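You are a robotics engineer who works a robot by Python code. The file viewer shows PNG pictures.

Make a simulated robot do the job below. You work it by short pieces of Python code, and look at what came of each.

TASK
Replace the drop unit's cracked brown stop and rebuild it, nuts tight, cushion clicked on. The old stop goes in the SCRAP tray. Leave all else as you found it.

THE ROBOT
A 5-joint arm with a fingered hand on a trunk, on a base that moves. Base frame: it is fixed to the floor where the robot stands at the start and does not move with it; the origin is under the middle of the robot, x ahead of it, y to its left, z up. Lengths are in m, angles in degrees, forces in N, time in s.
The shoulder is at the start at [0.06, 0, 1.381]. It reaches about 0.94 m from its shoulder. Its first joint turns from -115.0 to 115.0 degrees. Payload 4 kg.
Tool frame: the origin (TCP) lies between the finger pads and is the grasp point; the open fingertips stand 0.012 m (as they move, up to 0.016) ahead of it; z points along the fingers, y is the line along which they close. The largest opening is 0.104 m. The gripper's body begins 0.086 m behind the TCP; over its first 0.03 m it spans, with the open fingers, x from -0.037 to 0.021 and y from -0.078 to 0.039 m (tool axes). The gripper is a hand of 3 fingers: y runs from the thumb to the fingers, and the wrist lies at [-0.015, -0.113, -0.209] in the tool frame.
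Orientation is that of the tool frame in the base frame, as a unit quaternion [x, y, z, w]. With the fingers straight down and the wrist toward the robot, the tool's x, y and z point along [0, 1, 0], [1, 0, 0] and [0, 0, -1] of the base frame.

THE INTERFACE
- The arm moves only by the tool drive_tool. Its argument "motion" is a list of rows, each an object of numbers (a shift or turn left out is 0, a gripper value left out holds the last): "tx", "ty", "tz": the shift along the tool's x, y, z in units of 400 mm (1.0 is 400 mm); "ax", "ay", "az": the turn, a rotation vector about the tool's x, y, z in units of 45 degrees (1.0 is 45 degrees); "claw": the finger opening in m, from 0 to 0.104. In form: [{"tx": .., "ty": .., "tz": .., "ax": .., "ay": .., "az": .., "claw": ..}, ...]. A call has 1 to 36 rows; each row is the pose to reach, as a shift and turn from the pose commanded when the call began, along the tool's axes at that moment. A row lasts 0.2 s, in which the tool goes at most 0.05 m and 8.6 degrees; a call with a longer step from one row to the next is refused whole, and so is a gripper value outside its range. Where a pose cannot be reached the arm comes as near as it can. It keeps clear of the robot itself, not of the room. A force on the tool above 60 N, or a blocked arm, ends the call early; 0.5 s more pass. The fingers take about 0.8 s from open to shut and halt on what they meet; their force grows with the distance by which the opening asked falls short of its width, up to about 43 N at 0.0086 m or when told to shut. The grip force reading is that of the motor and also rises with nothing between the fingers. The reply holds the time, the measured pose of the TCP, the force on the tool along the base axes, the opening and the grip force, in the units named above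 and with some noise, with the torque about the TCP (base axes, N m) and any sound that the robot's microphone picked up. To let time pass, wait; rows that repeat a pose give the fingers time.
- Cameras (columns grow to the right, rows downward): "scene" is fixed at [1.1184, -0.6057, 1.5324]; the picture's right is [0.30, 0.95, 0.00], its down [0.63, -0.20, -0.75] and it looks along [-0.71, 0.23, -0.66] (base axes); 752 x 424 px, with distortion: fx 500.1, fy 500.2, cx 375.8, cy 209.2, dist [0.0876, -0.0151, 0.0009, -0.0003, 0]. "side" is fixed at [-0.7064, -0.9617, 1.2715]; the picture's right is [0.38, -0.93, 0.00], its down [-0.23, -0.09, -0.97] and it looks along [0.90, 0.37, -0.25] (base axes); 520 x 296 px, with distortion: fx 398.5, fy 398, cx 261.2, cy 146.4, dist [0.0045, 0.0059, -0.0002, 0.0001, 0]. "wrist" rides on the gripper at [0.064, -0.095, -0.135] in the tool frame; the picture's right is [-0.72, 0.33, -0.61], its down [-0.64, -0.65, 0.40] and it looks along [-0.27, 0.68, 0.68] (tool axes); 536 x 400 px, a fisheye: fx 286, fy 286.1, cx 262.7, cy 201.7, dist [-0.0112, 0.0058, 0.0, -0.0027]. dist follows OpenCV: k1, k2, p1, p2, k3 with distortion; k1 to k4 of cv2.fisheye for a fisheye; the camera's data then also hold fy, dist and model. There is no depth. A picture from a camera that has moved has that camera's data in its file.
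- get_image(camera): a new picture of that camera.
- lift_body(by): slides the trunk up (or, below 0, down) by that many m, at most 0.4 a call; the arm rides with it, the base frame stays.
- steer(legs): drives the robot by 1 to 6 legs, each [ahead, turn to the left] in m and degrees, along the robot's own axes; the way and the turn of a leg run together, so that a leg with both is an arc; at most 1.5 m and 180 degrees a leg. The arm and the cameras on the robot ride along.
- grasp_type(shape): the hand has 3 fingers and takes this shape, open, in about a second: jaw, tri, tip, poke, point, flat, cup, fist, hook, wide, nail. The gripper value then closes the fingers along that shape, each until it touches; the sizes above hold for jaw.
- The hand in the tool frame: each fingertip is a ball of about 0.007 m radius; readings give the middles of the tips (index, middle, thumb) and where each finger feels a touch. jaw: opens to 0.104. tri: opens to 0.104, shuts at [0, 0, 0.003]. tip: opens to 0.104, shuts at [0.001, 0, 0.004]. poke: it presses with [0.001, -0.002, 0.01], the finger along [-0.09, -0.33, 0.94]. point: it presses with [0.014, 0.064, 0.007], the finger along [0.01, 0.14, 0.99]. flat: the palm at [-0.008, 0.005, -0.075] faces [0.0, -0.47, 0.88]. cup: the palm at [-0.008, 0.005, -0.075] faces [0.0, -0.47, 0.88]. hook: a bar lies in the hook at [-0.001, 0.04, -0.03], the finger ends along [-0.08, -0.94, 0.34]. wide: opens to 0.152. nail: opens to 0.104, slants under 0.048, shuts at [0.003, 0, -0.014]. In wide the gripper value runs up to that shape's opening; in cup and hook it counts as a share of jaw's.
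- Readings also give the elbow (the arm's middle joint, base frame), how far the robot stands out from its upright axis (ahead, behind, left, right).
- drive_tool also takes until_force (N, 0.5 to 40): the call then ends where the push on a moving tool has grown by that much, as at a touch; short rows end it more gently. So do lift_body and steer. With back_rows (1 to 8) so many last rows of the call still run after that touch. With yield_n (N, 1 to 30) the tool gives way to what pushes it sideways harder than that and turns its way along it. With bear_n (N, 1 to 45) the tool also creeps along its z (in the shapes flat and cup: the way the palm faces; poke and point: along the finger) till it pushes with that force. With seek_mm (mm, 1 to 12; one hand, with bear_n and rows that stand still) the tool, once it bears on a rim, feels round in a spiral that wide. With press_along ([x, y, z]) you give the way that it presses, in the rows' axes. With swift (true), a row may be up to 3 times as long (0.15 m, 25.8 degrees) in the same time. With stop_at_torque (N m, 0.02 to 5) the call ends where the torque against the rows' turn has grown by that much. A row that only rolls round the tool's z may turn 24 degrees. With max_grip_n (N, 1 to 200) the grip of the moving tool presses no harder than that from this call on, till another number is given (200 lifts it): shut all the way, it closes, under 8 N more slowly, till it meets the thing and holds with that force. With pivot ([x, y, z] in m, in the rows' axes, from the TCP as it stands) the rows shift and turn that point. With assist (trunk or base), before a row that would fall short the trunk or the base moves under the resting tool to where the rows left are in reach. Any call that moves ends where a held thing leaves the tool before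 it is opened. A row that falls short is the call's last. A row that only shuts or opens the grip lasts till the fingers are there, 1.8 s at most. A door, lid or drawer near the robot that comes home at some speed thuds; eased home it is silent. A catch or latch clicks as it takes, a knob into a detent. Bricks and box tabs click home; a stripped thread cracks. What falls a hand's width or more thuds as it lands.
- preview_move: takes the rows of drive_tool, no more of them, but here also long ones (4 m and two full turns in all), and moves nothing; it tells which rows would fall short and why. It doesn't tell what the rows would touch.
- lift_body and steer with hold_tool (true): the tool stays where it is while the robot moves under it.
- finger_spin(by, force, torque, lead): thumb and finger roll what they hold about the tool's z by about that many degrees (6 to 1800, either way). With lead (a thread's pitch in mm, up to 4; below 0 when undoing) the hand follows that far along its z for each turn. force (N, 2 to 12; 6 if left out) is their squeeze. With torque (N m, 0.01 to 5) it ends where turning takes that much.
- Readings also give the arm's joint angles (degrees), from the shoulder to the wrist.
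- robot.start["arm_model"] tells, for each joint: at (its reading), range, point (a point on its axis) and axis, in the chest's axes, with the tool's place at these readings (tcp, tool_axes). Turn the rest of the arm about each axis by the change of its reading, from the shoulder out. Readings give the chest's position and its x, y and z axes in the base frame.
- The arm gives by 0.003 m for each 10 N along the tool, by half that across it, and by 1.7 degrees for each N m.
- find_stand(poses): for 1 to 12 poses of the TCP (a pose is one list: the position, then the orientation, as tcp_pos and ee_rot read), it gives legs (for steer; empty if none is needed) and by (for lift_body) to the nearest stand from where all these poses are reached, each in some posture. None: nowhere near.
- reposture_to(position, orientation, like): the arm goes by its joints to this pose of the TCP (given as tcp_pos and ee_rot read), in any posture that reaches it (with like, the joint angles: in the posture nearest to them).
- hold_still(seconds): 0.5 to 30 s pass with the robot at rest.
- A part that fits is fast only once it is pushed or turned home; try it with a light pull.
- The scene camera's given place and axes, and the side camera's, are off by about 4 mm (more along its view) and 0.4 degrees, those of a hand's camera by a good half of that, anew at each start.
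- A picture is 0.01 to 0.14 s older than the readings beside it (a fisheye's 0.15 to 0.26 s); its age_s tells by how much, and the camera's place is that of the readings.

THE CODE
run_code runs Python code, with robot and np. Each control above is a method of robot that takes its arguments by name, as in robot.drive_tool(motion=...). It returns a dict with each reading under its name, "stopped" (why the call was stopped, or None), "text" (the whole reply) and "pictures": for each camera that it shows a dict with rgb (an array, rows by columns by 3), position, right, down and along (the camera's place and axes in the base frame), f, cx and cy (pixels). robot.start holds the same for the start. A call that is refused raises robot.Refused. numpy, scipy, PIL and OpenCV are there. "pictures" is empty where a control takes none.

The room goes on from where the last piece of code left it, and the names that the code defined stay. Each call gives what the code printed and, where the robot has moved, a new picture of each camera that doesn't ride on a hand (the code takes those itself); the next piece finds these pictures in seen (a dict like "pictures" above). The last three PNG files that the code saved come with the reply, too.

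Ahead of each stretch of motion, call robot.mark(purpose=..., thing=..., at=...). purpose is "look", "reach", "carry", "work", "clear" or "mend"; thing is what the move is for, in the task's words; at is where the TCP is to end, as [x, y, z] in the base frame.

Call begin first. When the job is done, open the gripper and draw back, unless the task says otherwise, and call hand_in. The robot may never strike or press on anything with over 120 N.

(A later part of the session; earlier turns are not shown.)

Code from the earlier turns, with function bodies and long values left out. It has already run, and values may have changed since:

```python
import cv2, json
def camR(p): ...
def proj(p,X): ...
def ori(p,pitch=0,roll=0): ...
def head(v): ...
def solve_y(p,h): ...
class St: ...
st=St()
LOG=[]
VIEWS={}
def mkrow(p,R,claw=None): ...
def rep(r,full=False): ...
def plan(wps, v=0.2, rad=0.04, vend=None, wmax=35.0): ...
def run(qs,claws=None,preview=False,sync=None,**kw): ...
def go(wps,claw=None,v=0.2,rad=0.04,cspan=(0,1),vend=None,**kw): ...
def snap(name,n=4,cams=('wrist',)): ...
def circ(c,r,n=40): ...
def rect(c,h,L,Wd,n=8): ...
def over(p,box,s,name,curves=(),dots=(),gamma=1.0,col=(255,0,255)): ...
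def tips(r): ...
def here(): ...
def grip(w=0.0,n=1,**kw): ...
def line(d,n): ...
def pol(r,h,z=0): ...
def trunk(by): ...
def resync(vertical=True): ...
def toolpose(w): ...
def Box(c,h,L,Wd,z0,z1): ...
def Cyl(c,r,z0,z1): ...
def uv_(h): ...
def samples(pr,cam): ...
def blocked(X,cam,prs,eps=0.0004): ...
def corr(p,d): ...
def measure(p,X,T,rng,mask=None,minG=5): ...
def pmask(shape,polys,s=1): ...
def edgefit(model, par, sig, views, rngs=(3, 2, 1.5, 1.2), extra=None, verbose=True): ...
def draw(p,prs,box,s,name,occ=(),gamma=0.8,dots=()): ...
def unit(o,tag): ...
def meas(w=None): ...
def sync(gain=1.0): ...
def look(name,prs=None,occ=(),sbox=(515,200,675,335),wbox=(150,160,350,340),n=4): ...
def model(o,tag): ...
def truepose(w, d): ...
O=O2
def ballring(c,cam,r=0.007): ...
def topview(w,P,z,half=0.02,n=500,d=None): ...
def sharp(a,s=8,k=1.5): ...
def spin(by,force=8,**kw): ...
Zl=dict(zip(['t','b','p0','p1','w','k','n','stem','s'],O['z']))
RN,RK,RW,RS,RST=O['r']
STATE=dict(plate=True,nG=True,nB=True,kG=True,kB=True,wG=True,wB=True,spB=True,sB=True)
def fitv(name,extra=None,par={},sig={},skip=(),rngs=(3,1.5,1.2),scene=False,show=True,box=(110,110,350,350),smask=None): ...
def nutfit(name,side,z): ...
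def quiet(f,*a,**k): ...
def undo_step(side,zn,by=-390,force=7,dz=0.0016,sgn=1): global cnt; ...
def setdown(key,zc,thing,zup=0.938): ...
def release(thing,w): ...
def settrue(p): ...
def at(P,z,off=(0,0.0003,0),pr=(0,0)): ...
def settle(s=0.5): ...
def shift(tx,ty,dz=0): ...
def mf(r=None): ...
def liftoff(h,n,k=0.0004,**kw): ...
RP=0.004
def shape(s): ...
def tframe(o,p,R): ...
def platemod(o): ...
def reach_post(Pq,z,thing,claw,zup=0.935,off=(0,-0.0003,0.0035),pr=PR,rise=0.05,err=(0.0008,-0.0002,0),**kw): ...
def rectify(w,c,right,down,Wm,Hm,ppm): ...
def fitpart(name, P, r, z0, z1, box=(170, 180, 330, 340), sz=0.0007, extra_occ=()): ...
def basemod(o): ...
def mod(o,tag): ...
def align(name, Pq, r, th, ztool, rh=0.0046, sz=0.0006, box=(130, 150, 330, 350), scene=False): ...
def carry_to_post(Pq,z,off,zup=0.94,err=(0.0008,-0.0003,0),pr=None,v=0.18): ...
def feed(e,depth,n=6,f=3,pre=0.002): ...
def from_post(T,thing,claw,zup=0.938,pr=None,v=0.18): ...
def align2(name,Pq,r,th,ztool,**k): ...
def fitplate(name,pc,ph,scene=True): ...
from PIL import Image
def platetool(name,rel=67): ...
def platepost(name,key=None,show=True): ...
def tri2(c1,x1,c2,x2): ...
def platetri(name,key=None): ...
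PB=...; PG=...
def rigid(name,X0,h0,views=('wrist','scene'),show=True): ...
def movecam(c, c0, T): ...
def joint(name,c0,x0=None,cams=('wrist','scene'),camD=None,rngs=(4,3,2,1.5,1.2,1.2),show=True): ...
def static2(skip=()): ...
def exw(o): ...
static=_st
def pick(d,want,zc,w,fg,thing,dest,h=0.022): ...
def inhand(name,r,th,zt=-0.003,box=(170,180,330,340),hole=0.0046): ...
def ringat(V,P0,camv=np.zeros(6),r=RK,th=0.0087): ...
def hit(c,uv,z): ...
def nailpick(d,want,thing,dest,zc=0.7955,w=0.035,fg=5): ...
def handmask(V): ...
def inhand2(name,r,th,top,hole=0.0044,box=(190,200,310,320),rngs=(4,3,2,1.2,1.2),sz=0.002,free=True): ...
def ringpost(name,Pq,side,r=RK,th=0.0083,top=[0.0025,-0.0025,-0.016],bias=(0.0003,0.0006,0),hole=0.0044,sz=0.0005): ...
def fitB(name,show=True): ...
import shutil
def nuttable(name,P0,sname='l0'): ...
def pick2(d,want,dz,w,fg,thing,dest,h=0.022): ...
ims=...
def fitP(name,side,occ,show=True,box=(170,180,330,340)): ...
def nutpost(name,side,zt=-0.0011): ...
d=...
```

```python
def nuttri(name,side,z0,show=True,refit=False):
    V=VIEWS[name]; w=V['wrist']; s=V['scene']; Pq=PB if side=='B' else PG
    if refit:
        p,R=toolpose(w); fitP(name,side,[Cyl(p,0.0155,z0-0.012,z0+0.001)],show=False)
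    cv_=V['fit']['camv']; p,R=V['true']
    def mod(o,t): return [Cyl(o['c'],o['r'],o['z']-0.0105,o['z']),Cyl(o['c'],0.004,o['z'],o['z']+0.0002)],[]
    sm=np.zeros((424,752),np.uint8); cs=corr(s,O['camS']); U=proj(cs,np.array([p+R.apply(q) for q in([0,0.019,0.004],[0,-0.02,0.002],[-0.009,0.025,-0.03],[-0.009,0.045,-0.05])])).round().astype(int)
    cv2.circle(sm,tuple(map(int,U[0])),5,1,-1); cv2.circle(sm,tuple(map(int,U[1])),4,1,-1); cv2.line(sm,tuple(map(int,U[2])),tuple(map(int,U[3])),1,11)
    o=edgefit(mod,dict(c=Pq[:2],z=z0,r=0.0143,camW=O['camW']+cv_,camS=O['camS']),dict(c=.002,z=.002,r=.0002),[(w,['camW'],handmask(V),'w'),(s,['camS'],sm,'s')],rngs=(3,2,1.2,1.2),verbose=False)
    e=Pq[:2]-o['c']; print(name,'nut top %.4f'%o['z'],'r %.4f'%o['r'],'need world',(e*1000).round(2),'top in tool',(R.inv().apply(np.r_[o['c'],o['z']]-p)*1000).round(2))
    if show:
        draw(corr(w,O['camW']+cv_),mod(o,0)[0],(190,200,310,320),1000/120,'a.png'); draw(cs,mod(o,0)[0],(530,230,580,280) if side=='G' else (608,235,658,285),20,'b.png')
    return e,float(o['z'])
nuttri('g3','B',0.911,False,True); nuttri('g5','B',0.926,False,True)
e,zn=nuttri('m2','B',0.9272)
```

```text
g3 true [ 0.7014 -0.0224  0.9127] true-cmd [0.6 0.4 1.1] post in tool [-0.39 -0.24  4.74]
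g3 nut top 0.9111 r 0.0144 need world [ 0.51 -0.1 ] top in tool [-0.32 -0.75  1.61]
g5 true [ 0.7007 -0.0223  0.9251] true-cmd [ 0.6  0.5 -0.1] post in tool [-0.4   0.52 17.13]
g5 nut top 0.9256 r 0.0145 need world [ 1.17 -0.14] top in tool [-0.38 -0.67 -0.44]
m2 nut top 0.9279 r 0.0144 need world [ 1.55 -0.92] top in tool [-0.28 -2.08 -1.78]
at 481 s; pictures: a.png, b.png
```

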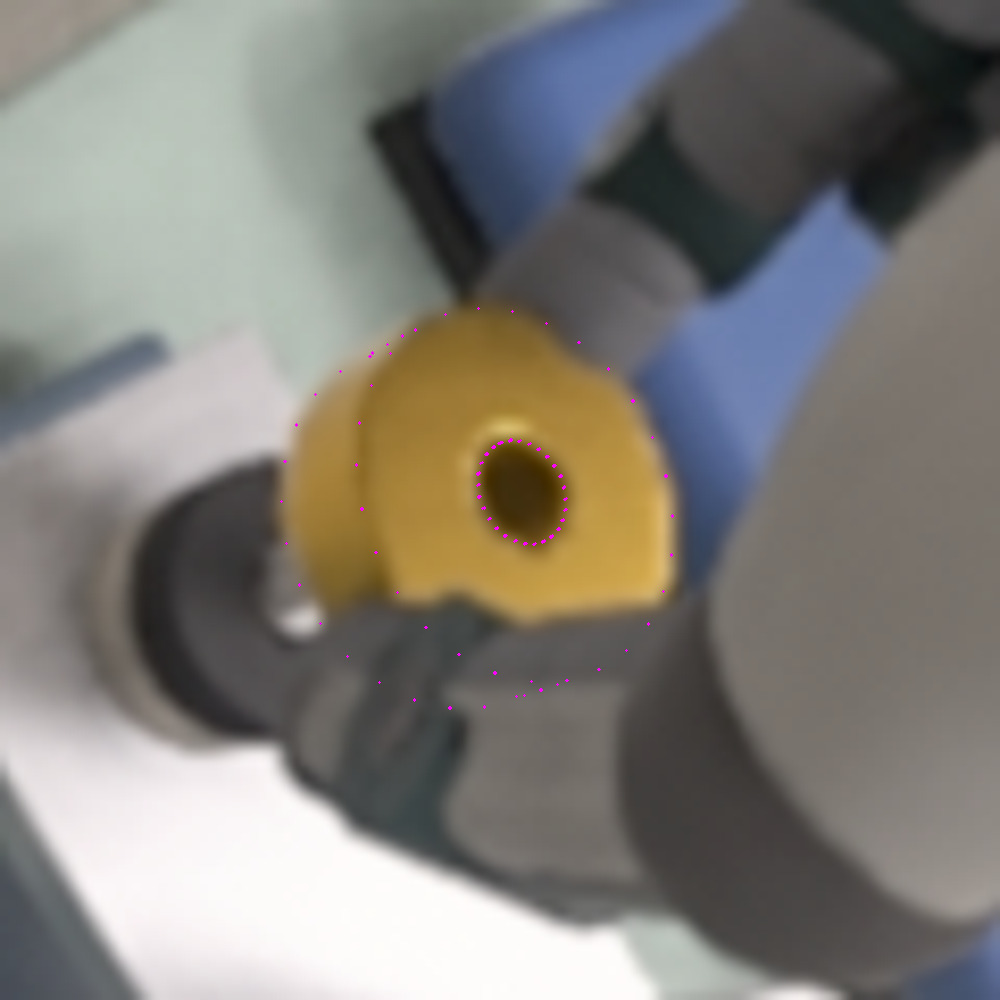

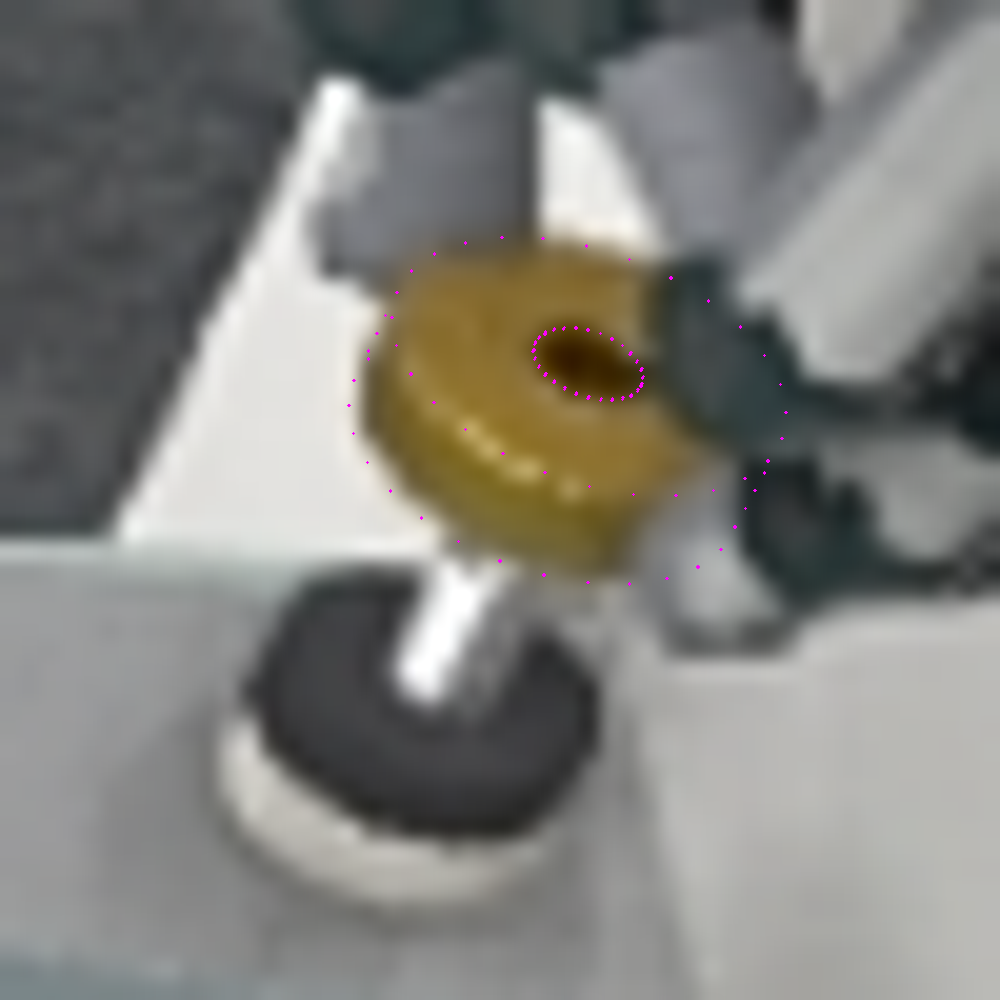

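```python
run([here()+np.r_[0.0011,-0.0008,-0.002,0,0]])
r=run([here()+np.r_[0,0,-z,0,0] for z in (0.002,0.004,0.006,0.009,0.012,0.015,0.017,0.019)],until_force=3)
settle(); snap('m3',4,cams=('wrist','scene','side'))
e,zn=nuttri('m3','B',st.p[2]+0.0012,refit=True)
```

```text
t 482.0 tcp [ 0.7032 -0.0229  0.9248] d(mm) [-0.3  0.8 -0.2] dR [-0.1  0.2  0. ] F [0.4, 0.1, -1.2] T [0.02, 0.01, 0.0] w 0.0223 g 7.9 stop None
    fingertips: [[0.0014, 0.0177, 0.0038], [-0.0079, -0.0032, -0.0576], [-0.0006, -0.0201, 0.0033]]
    touch: [[0.0011, 0.0133, 0.0041], -, [0.0001, -0.014, 0.0031]]
    joints allow a turn about the tool's z of: [0.0, 0.0]
t 484.1 tcp [ 0.7025 -0.0229  0.9094] d(mm) [-1.   0.8  3.4] dR [-0.1  0.1  0. ] F [0.9, -0.8, 0.7] T [0.04, -0.02, 0.0] w 0.0222 g 8.2 stop stopped in row 8: the force on the tool changed by as much as was asked; the commanded pose now lies on the row's line, as far along as the tool got
    fingertips: [[-0.0009, 0.0173, 0.0043], [-0.0079, -0.0032, -0.0576], [0.0011, -0.0191, 0.0029]]
    touch: [[0.0003, 0.0143, 0.0042], -, [0.0003, -0.0138, 0.003]]
    joints allow a turn about the tool's z of: [0.0, 0.0]
    stopped in row 8: the force on the tool changed by as much as was asked; the commanded pose now lies on the row's line, as far along as the tool got
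t 484.6 tcp [ 0.7022 -0.0229  0.9095] d(mm) [-1.3  0.8  0.1] dR [-0.1  0.1  0. ] F [1.6, 0.4, -0.1] T [0.0, -0.04, -0.02] w 0.0222 g 7.5 stop None
    mean force: [1.42, -0.44, 0.52]
    fingertips: [[-0.0001, 0.0189, 0.0045], [-0.0079, -0.0032, -0.0576], [0.0011, -0.0191, 0.0029]]
    touch: [[0.0004, 0.0142, 0.0037], -, [0.0003, -0.0144, 0.0029]]
m3 true [ 0.703  -0.0232  0.9087] true-cmd [-0.5  0.5 -0.7] post in tool [ 0.26 -1.84  0.7 ]
m3 nut top 0.9114 r 0.0144 need world [0.37 0.1 ] top in tool [ 0.13 -2.21 -2.71]
at 485 s; pictures: scene, side, a.png, b.png
```

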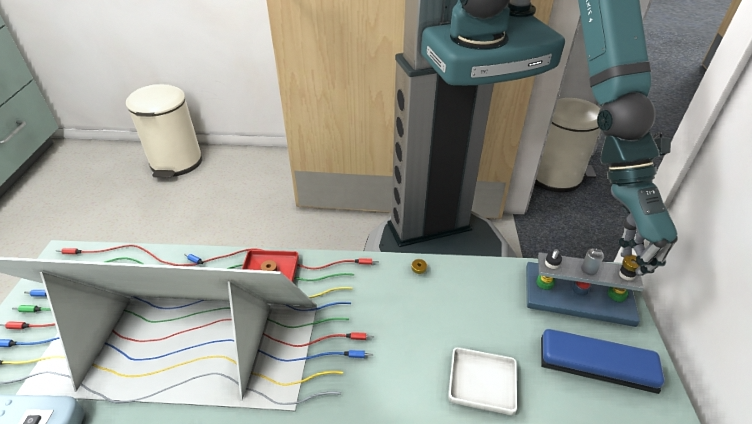

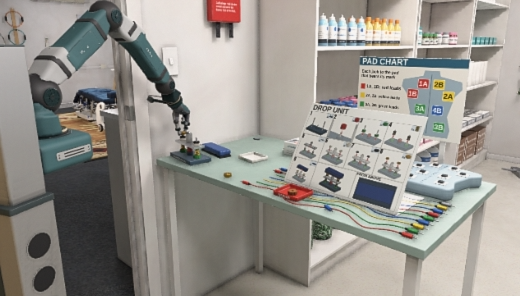

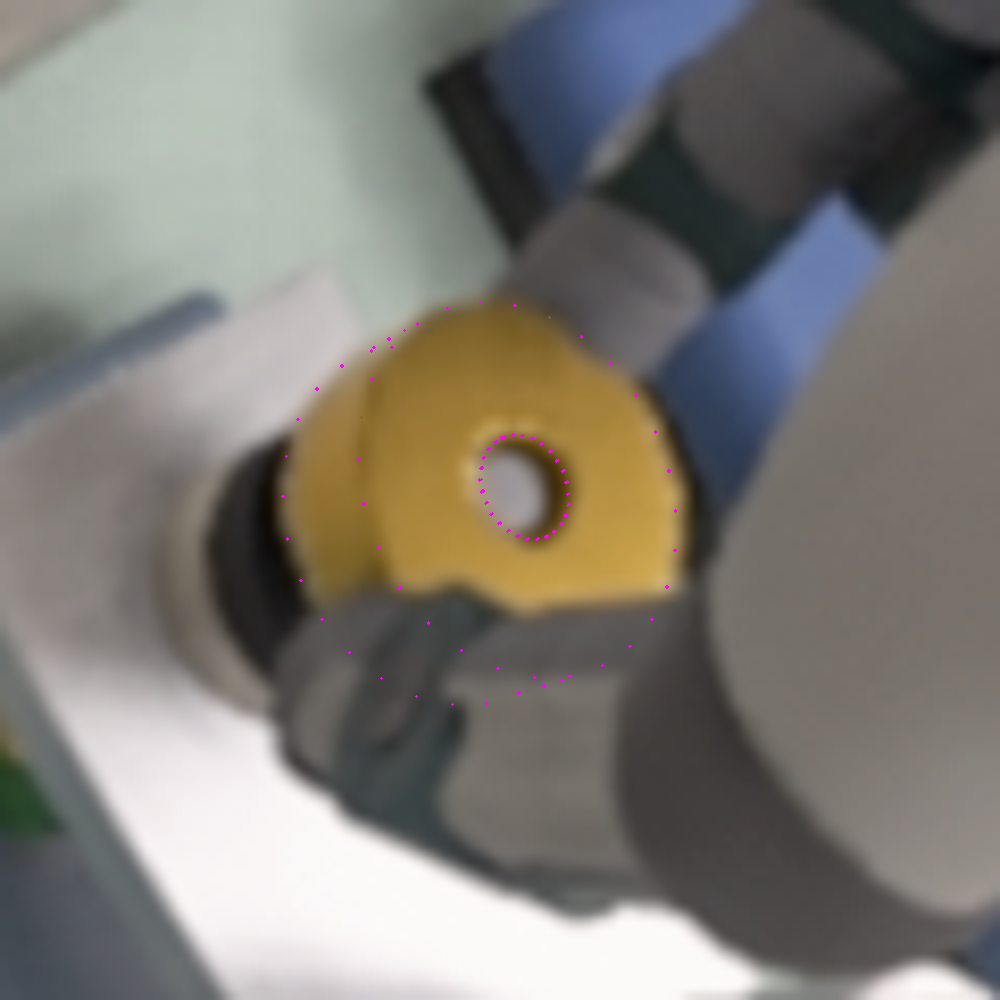

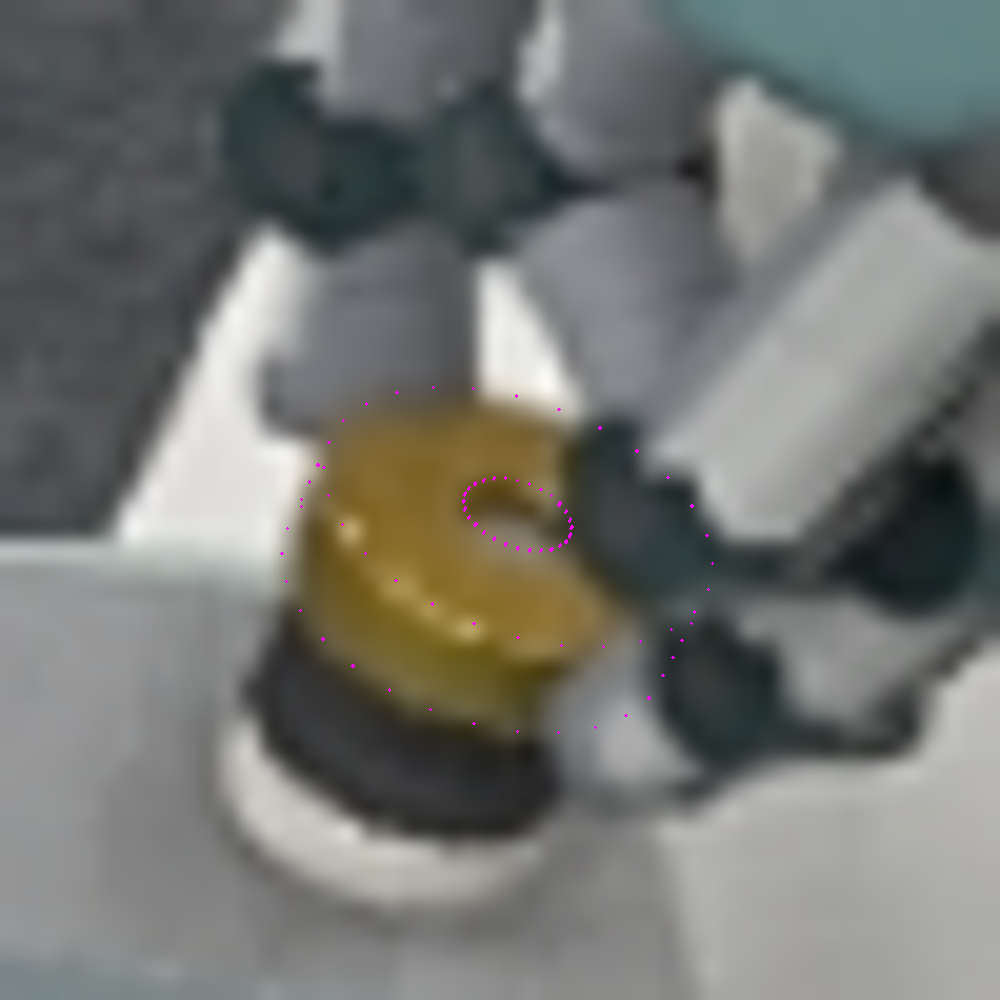

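```python
for k,V in VIEWS.items():
    if k[0]=='n' and 'true' in V:
        p,R=V['true']; Pq=PG if p[1]<-0.07 else PB
        print(k,'G' if p[1]<-0.07 else 'B',p.round(4),'post in tool',(R.inv().apply(np.r_[Pq[:2],p[2]]-p)[:2]*1000).round(1),'zn',np.round(V['fit'].get('zn',0),4),V['r']['gripper_width'],V['r']['fingertips'][0],V['r']['fingertips'][2])
for r in LOG:
    if 'roll' in r['text'] and 'finger' in r['text'].split('chest axes')[-1]: print(r['t'],r['text'].split('chest axes')[-1].split('\n',1)[-1][:400])
```

```text
n3 G [ 0.641  -0.1271  0.9052] post in tool [0.3 0.5] zn 0.9064 0.0302 [0.0011, 0.0241, 0.005] [-0.001, -0.0236, 0.0032]
n4 G [ 0.6411 -0.1269  0.9051] post in tool [0.1 0.4] zn 0.9077 0.0342 [0.0009, 0.025, 0.0043] [0.0003, -0.0231, 0.0026]
n5 G [ 0.6411 -0.1272  0.9082] post in tool [0.3 0.3] zn 0.9093 0.0303 [0.0005, 0.0259, 0.0053] [-0.0003, -0.0235, 0.0032]
n6 G [ 0.6411 -0.1268  0.9097] post in tool [-0.1  0.5] zn 0.9106 0.0306 [0.0031, 0.0232, 0.0043] [-0.0033, -0.0241, 0.003]
n7 G [ 0.6414 -0.1273  0.9113] post in tool [0.4 0. ] zn 0.911 0.0356 [0.0008, 0.0245, 0.0049] [-0.0019, -0.0237, 0.0021]
n8 B [ 0.6995 -0.0219  0.9055] post in tool [-0.8  1.7] zn 0.9093 0.0327 [0.0006, 0.0258, 0.0038] [-0.0007, -0.0214, 0.0025]
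n9 B [ 0.699  -0.022   0.9063] post in tool [-0.7  2.2] zn 0.9112 0.0379 [0.0001, 0.0273, 0.0045] [0.0008, -0.0219, 0.0024]
24.9 fingers rolled: 0.0
strokes: 0
stopped: the wrist has no room to roll
31.8 fingers rolled: -60.0
strokes: 3
56.6 fingers rolled: -359.0
strokes: 11
83.6 fingers rolled: -388.0
strokes: 12
110.8 fingers rolled: -386.0
strokes: 12
136.3 fingers rolled: -388.0
strokes: 11
173.2 fingers rolled: -389.0
strokes: 11
200.6 fingers rolled: -389.0
strokes: 12
226.7 fingers rolled: -391.0
strokes: 11
250.8 fingers rolled: -221.0
strokes: 7
at 485 s; pictures: none, as the robot has not moved
```

```python
robot.mark(purpose='work',thing='nut',at=[PB[0],PB[1],0.904])
run([shift(0.0002,-0.0015,-0.0002)])
r=spin(390,7); print(r['text'].split('chest axes')[-1].split('\n',1)[-1])
snap('p0',4,cams=('wrist','scene','side'))
e,zn=nuttri('p0','B',0.910,refit=True)
```

```text
t 485.2 tcp [ 0.7019 -0.0239  0.909 ] d(mm) [-0.1 -0.5 -0.2] dR [-0.1  0.1  0. ] F [4.4, -1.3, 0.0] T [-0.03, -0.06, -0.05] w 0.0218 g 8.3 stop None
    fingertips: [[-0.0001, 0.0189, 0.0045], [-0.0079, -0.0032, -0.0576], [-0.0003, -0.0189, 0.0035]]
    touch: [[-0.0003, 0.0156, 0.0045], -, [-0.0002, -0.0136, 0.0022]]
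    joints allow a turn about the tool's z of: [0.0, 0.0]
t 505.7 tcp [ 0.7    -0.0226  0.9097] d(mm) [-2.   0.8  0.5] dR [0.1 0.1 0.1] F [-0.9, 0.7, 0.8] T [0.0, 0.0, -0.01] w 0.0294 g 0.0 stop None
    fingertips: [[0.007, 0.0231, 0.0052], [-0.0081, -0.0038, -0.0506], [-0.0065, -0.0222, 0.0031]]
    fingers rolled: 388.0
    strokes: 10
fingers rolled: 388.0
strokes: 10
p0 true [ 0.7003 -0.0223  0.9088] true-cmd [-1.7  1.  -0.4] post in tool [-0.41  0.89  0.79]
p0 nut top 0.9089 r 0.0144 need world [-0.94  0.94] top in tool [-1.3   1.88 -0.11]
at 506 s; pictures: scene, side, a.png, b.png
```

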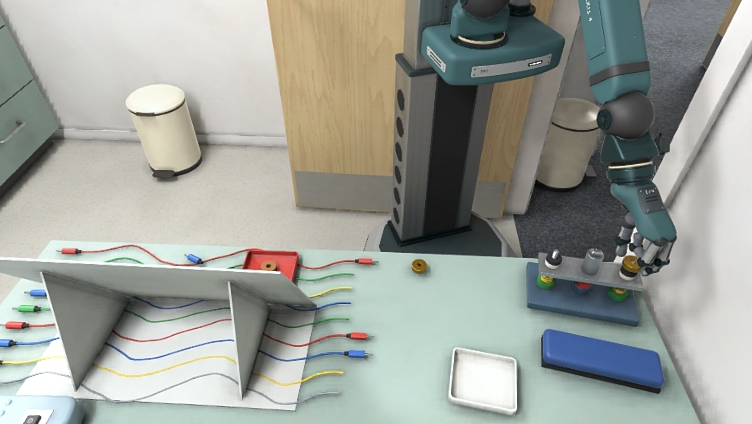

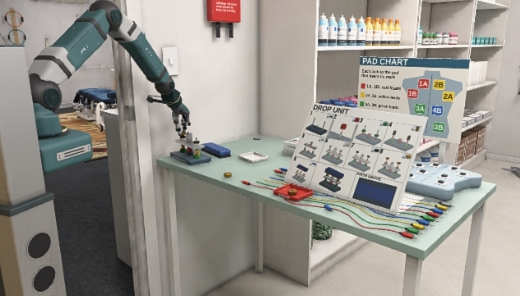

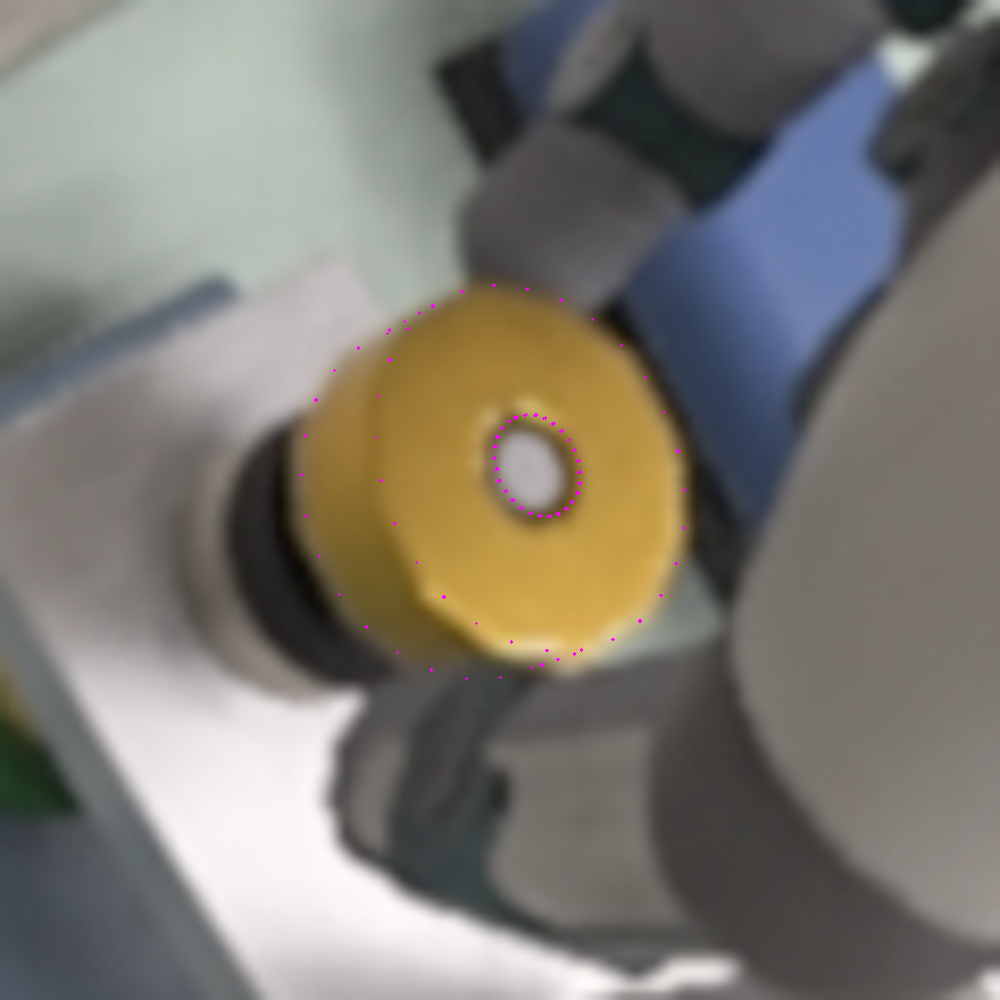

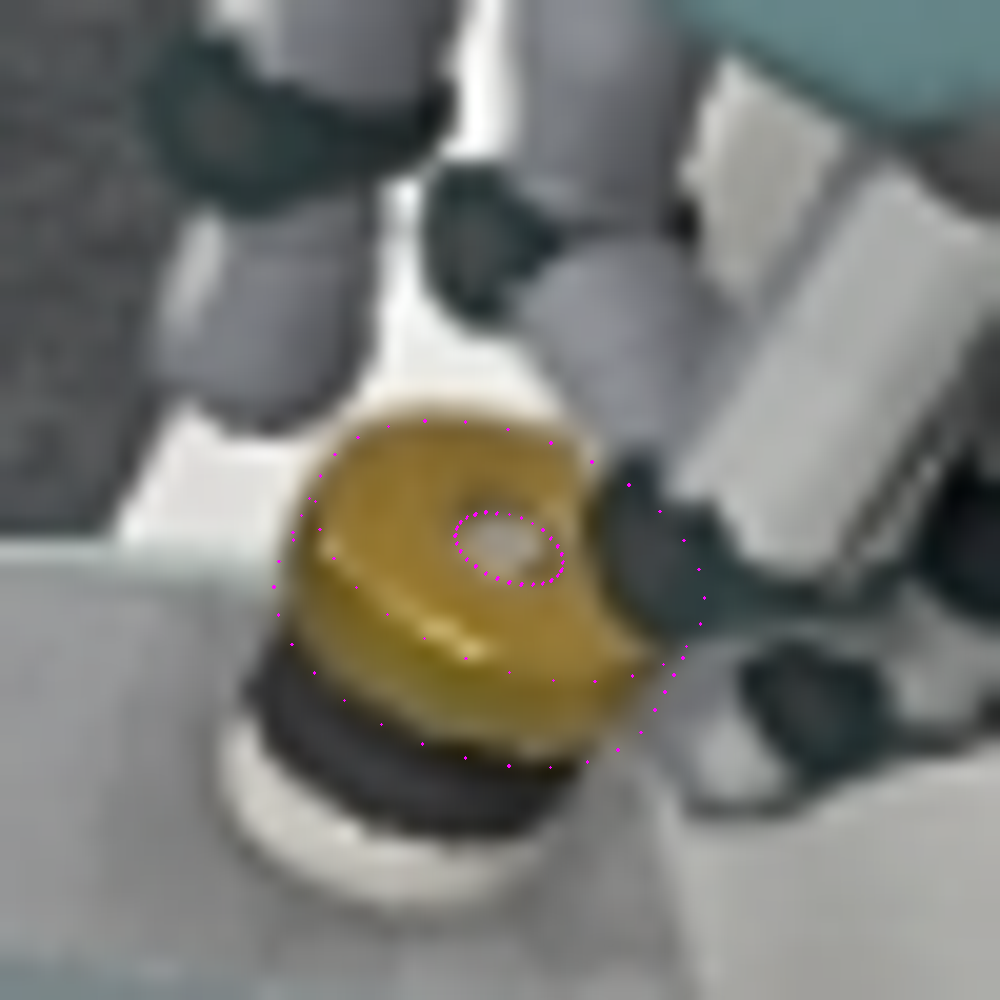

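```python
def nutz(name,side,z0,show=True):
    V=VIEWS[name]; w=V['wrist']; s=V['scene']; Pq=PB if side=='B' else PG
    p,R=toolpose(w); d=quiet(fitP,name,side,[Cyl(Pq,0.0155,z0-0.012,z0+0.001)],show=False)
    cv_=V['fit']['camv']; p,R=V['true']; cs=corr(s,O['camS'])
    def mod(o,t): return [Cyl(Pq,0.0144,o['z']-0.0105,o['z'])],[]
    o=edgefit(mod,dict(z=z0,camW=O['camW']+cv_),dict(z=.002),[(w,['camW'],handmask(V),'w')],rngs=(3,2,1.2,1.2),verbose=False)
    print(name,'nut top %.4f'%o['z'],'tcp',p.round(4),'post in tool',(d[:2]*1000).round(2))
    if show: draw(corr(w,O['camW']+cv_),mod(o,0)[0],(190,200,310,320),1000/120,'a.png')
    return float(o['z']),d
for k,z in(('g3',0.911),('m3',0.911),('n8',0.909),('p0',0.9095)): zn,d=nutz(k,'B',z)
pc=[1]
def down_step(side,zn,d,by=390,force=7,below=0.0022,**kw):
    zt=VIEWS['p%d'%(pc[0]-1)]['true'][0][2]; ex=d[:2]-[0,0.0003]; ex=np.where(abs(ex)>0.0006,ex,0)
    quiet(run,[shift(ex[0],ex[1],min(0,max(zn-below,0.9038)-zt))])
    r=spin(by,force,**kw); nm='p%d'%pc[0]; pc[0]+=1
    snap(nm,4,cams=('wrist','scene','side')); return nutz(nm,side,max(zn-0.0015*by/390,0.9055))
zn,d=down_step('B',zn,d)
```

```text
g3 nut top 0.9105 tcp [ 0.7014 -0.0224  0.9127] post in tool [-0.39 -0.24]
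m3 nut top 0.9119 tcp [ 0.703  -0.0232  0.9087] post in tool [ 0.24 -1.85]
n8 nut top 0.9094 tcp [ 0.6996 -0.0218  0.9056] post in tool [-0.88  1.56]
p0 nut top 0.9099 tcp [ 0.7003 -0.0223  0.9088] post in tool [-0.41  0.89]
t 529.0 tcp [ 0.6993 -0.0227  0.9091] d(mm) [-2.7  0.7  1. ] dR [0.1 0.1 0.1] F [-0.1, 0.4, -0.3] T [0.01, -0.01, 0.01] w 0.0315 g 0.0 stop None
    mean force: [0.72, -0.36, 0.1]
    fingertips: [[0.0057, 0.0245, 0.0044], [-0.008, -0.003, -0.0505], [-0.0071, -0.0203, 0.0034]]
    fingers rolled: 389.0
    strokes: 10
p1 nut top 0.9082 tcp [ 0.7007 -0.022   0.9076] post in tool [-0.75  0.5 ]
at 529 s; pictures: scene, side, a.png
```

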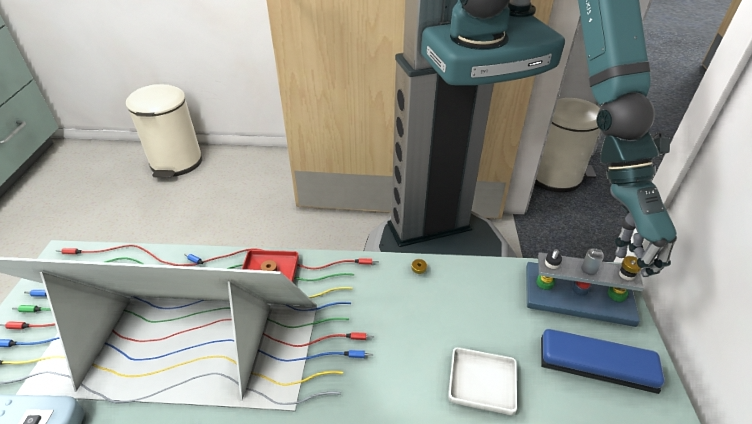

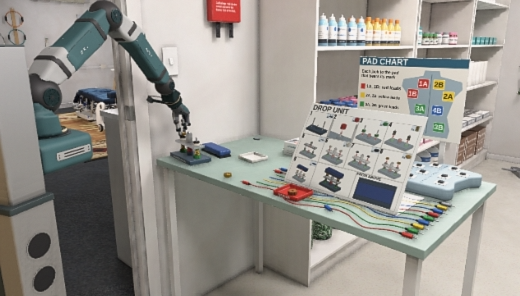

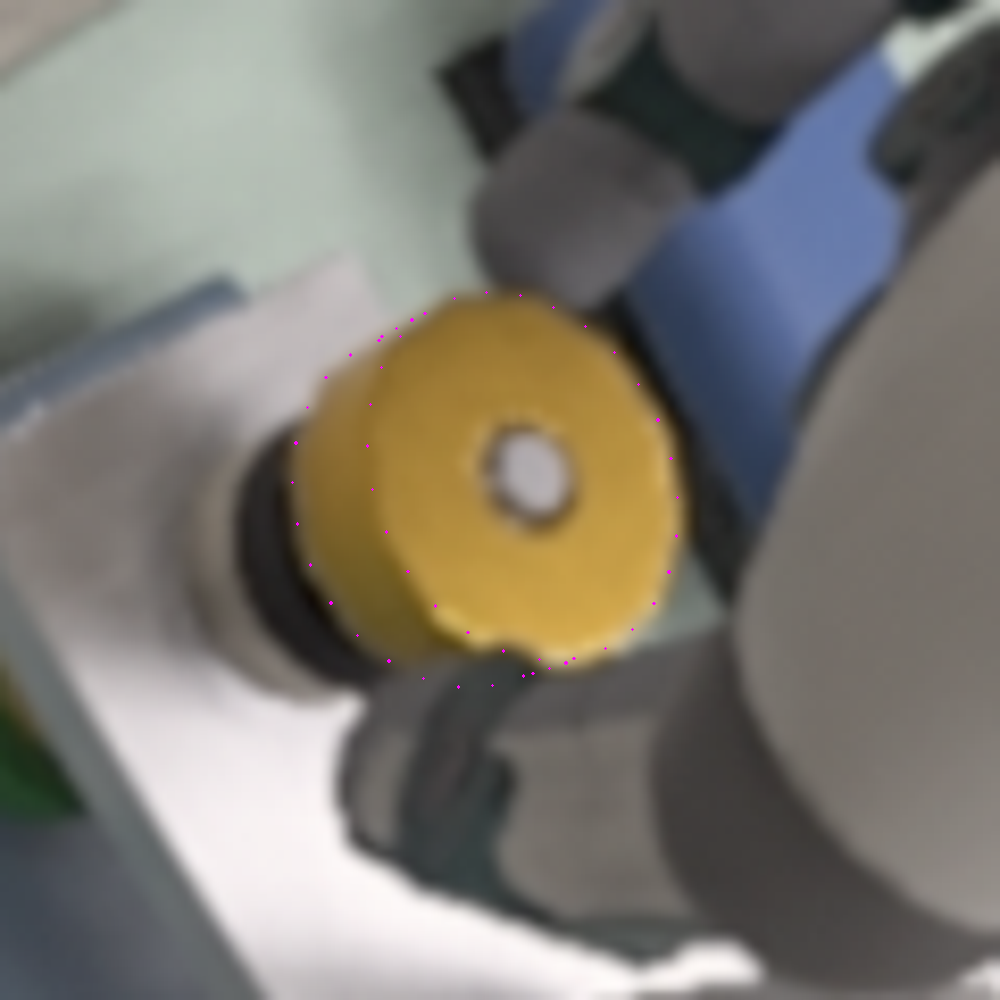

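```python
zn,d=down_step('B',zn,d,force=8,below=0.0026)
print(st.r['text'].split('chest axes')[-1].split('\n',1)[-1])
```

```text
t 554.4 tcp [ 0.7011 -0.0238  0.9059] d(mm) [-0.8  0.3 -0.3] dR [-0.2  0.1  0.2] F [-0.9, 0.6, -0.3] T [0.02, 0.03, -0.02] w 0.0262 g 0.1 stop None
    mean force: [0.93, -0.28, 0.02]
    fingertips: [[0.009, 0.0217, 0.0036], [-0.0092, -0.0026, -0.051], [-0.0084, -0.0197, 0.0044]]
    fingers rolled: 394.0
    strokes: 11
p2 nut top 0.9066 tcp [ 0.701  -0.0232  0.9058] post in tool [0.37 0.09]
fingers rolled: 394.0
strokes: 11
at 554 s; pictures: scene, side, a.png
```

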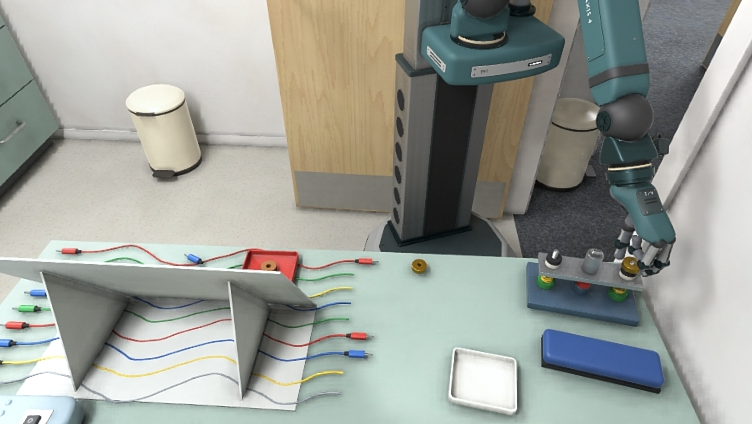

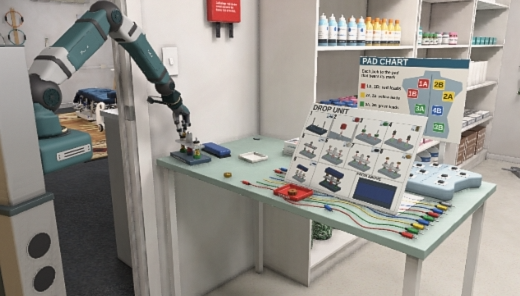

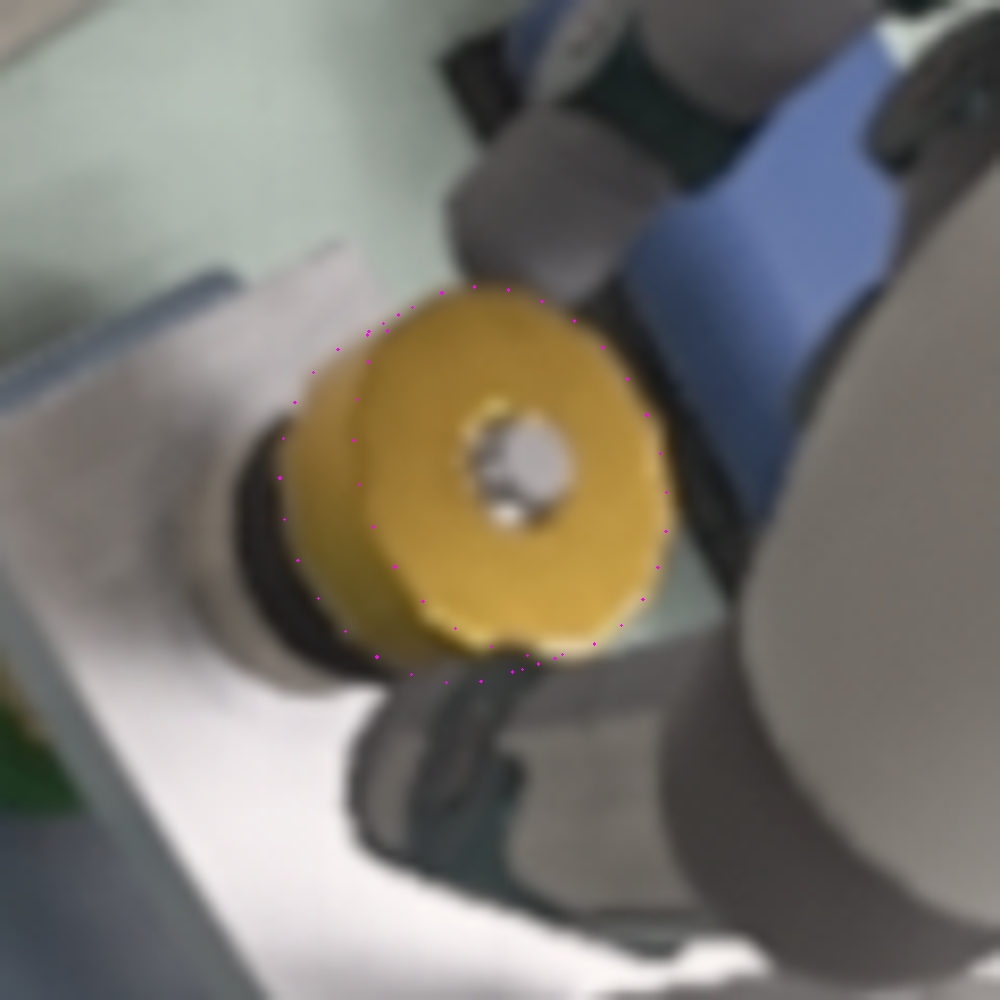

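```python
zn,d=down_step('B',zn,d,force=10,below=0.0028)
print(st.r['text'].split('chest axes')[-1].split('\n',1)[-1])
```

```text
t 581.4 tcp [ 0.7007 -0.0236  0.9041] d(mm) [-1.2  0.5 -0.1] dR [-0.2  0.1  0.2] F [0.1, -0.9, 0.3] T [0.04, -0.03, 0.03] w 0.0341 g 0.2 stop it turns too hard, or the strokes slip, at about 0.18 N m
    mean force: [0.09, 0.13, -0.04]
    fingertips: [[0.0039, 0.0249, 0.0045], [-0.0092, -0.0048, -0.0496], [-0.0049, -0.0227, 0.0027]]
    fingers rolled: 372.0
    strokes: 12
    stopped: it turns too hard, or the strokes slip, at about 0.18 N m
p3 nut top 0.9066 tcp [ 0.7011 -0.0231  0.9037] post in tool [0.3  0.06]
fingers rolled: 372.0
strokes: 12
stopped: it turns too hard, or the strokes slip, at about 0.18 N m
at 581 s; pictures: scene, side, a.png
```

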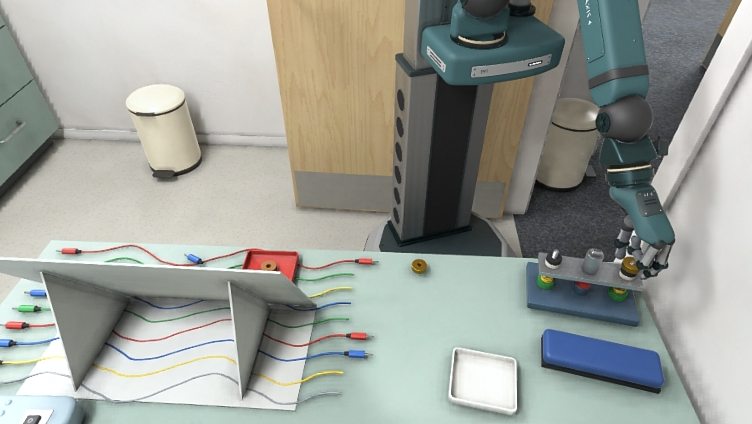

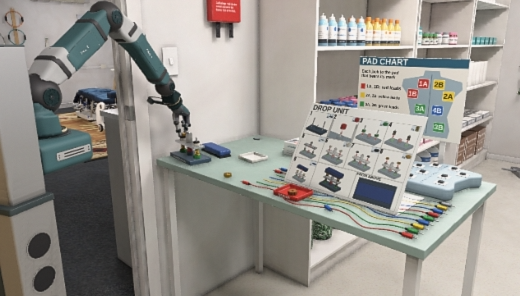

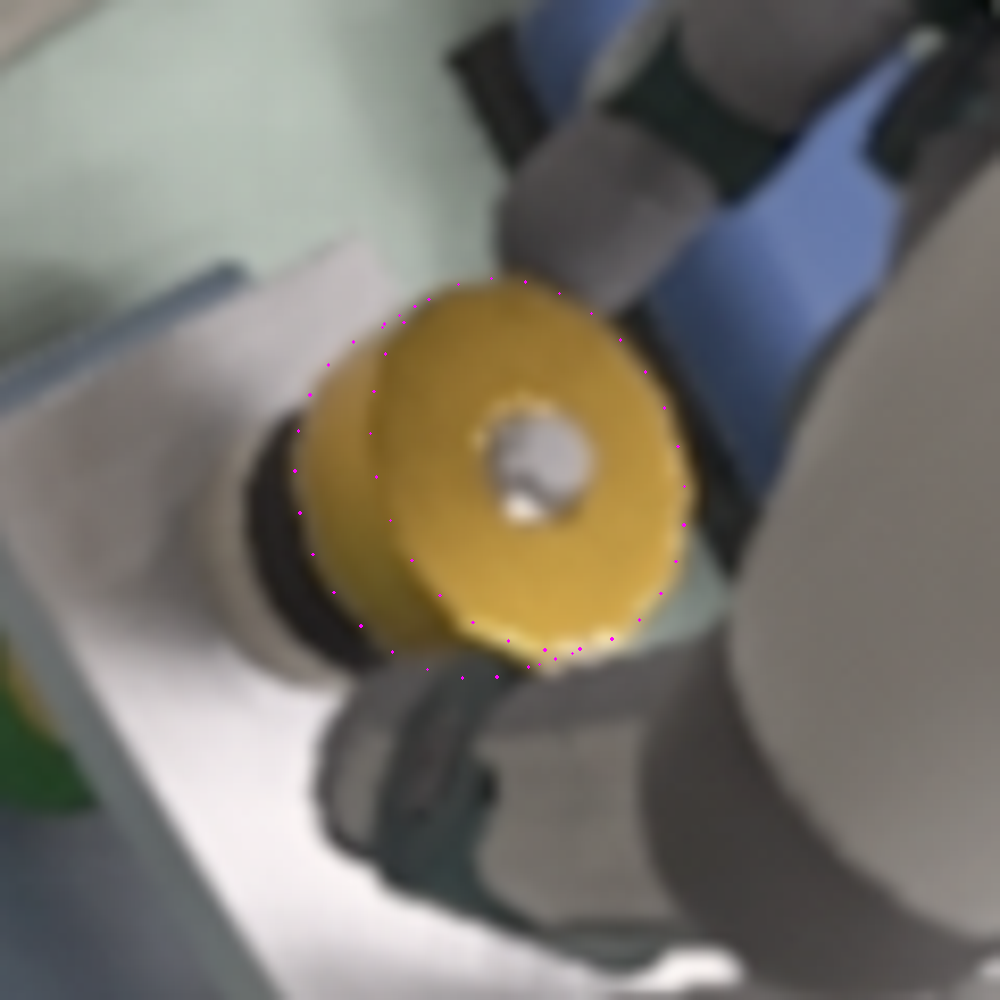

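```python
print([(k,np.round(v['r']['tcp_pos'],3).tolist(),v['r']['t']) for k,v in VIEWS.items() if 'r' in v and v['r']['t']<260])
```

```text
[('start', [0.296, -0.141, 0.953], 0.0), ('v1', [0.531, -0.116, 1.021], 2.5), ('v2', [0.664, -0.087, 0.972], 4.3), ('v3', [0.673, -0.077, 0.937], 7.1), ('v4', [0.671, -0.077, 0.952], 8.4), ('v5', [0.799, -0.131, 0.99], 10.5), ('v6', [0.799, -0.129, 0.824], 15.0), ('v7', [0.642, -0.13, 0.975], 19.7), ('n1', [0.643, -0.125, 0.904], 21.2), ('n2', [0.642, -0.126, 0.905], 24.9), ('n3', [0.641, -0.126, 0.905], 31.8), ('n4', [0.641, -0.126, 0.905], 56.6), ('n5', [0.641, -0.128, 0.908], 83.6), ('n6', [0.641, -0.127, 0.91], 110.8), ('n7', [0.642, -0.129, 0.912], 136.3), ('g1', [0.642, -0.129, 0.912], 137.2), ('g2', [0.641, -0.127, 0.926], 138.6), ('n8', [0.698, -0.021, 0.906], 200.6), ('n9', [0.698, -0.022, 0.906], 226.7), ('g3', [0.7, -0.023, 0.913], 229.3), ('g4', [0.702, -0.023, 0.921], 230.8), ('g5', [0.701, -0.024, 0.926], 254.3)]
at 581 s; pictures: none, as the robot has not moved
```

```python
S0=dict(STATE); STATE['nB']=True
for k in('n1','n2','n3'): nutz(k,'G',0.906,False)
STATE.update(S0)
ims=[cv2.resize(np.clip(VIEWS[k]['wrist']['rgb'],0,255).astype(np.uint8)[222:292,208:280],None,fx=8,fy=8,interpolation=cv2.INTER_CUBIC) for k in('n2','p2','p3')]
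Image.fromarray(np.hstack(ims)).save('c.png')
ims=[cv2.resize(np.clip(VIEWS[k]['scene']['rgb'],0,255).astype(np.uint8)[252:286,614:646],None,fx=14,fy=14,interpolation=cv2.INTER_CUBIC) for k in('n2','p1','p2','p3')]
Image.fromarray(np.hstack(ims)).save('d.png')
```

```text
n1 nut top 0.9064 tcp [ 0.6432 -0.1264  0.9055] post in tool [-0.97 -1.52]
n2 nut top 0.9062 tcp [ 0.6419 -0.1268  0.9053] post in tool [-0.26 -0.3 ]
n3 nut top 0.9067 tcp [ 0.6413 -0.1271  0.9052] post in tool [0.16 0.18]
at 581 s; pictures: c.png, d.png
```

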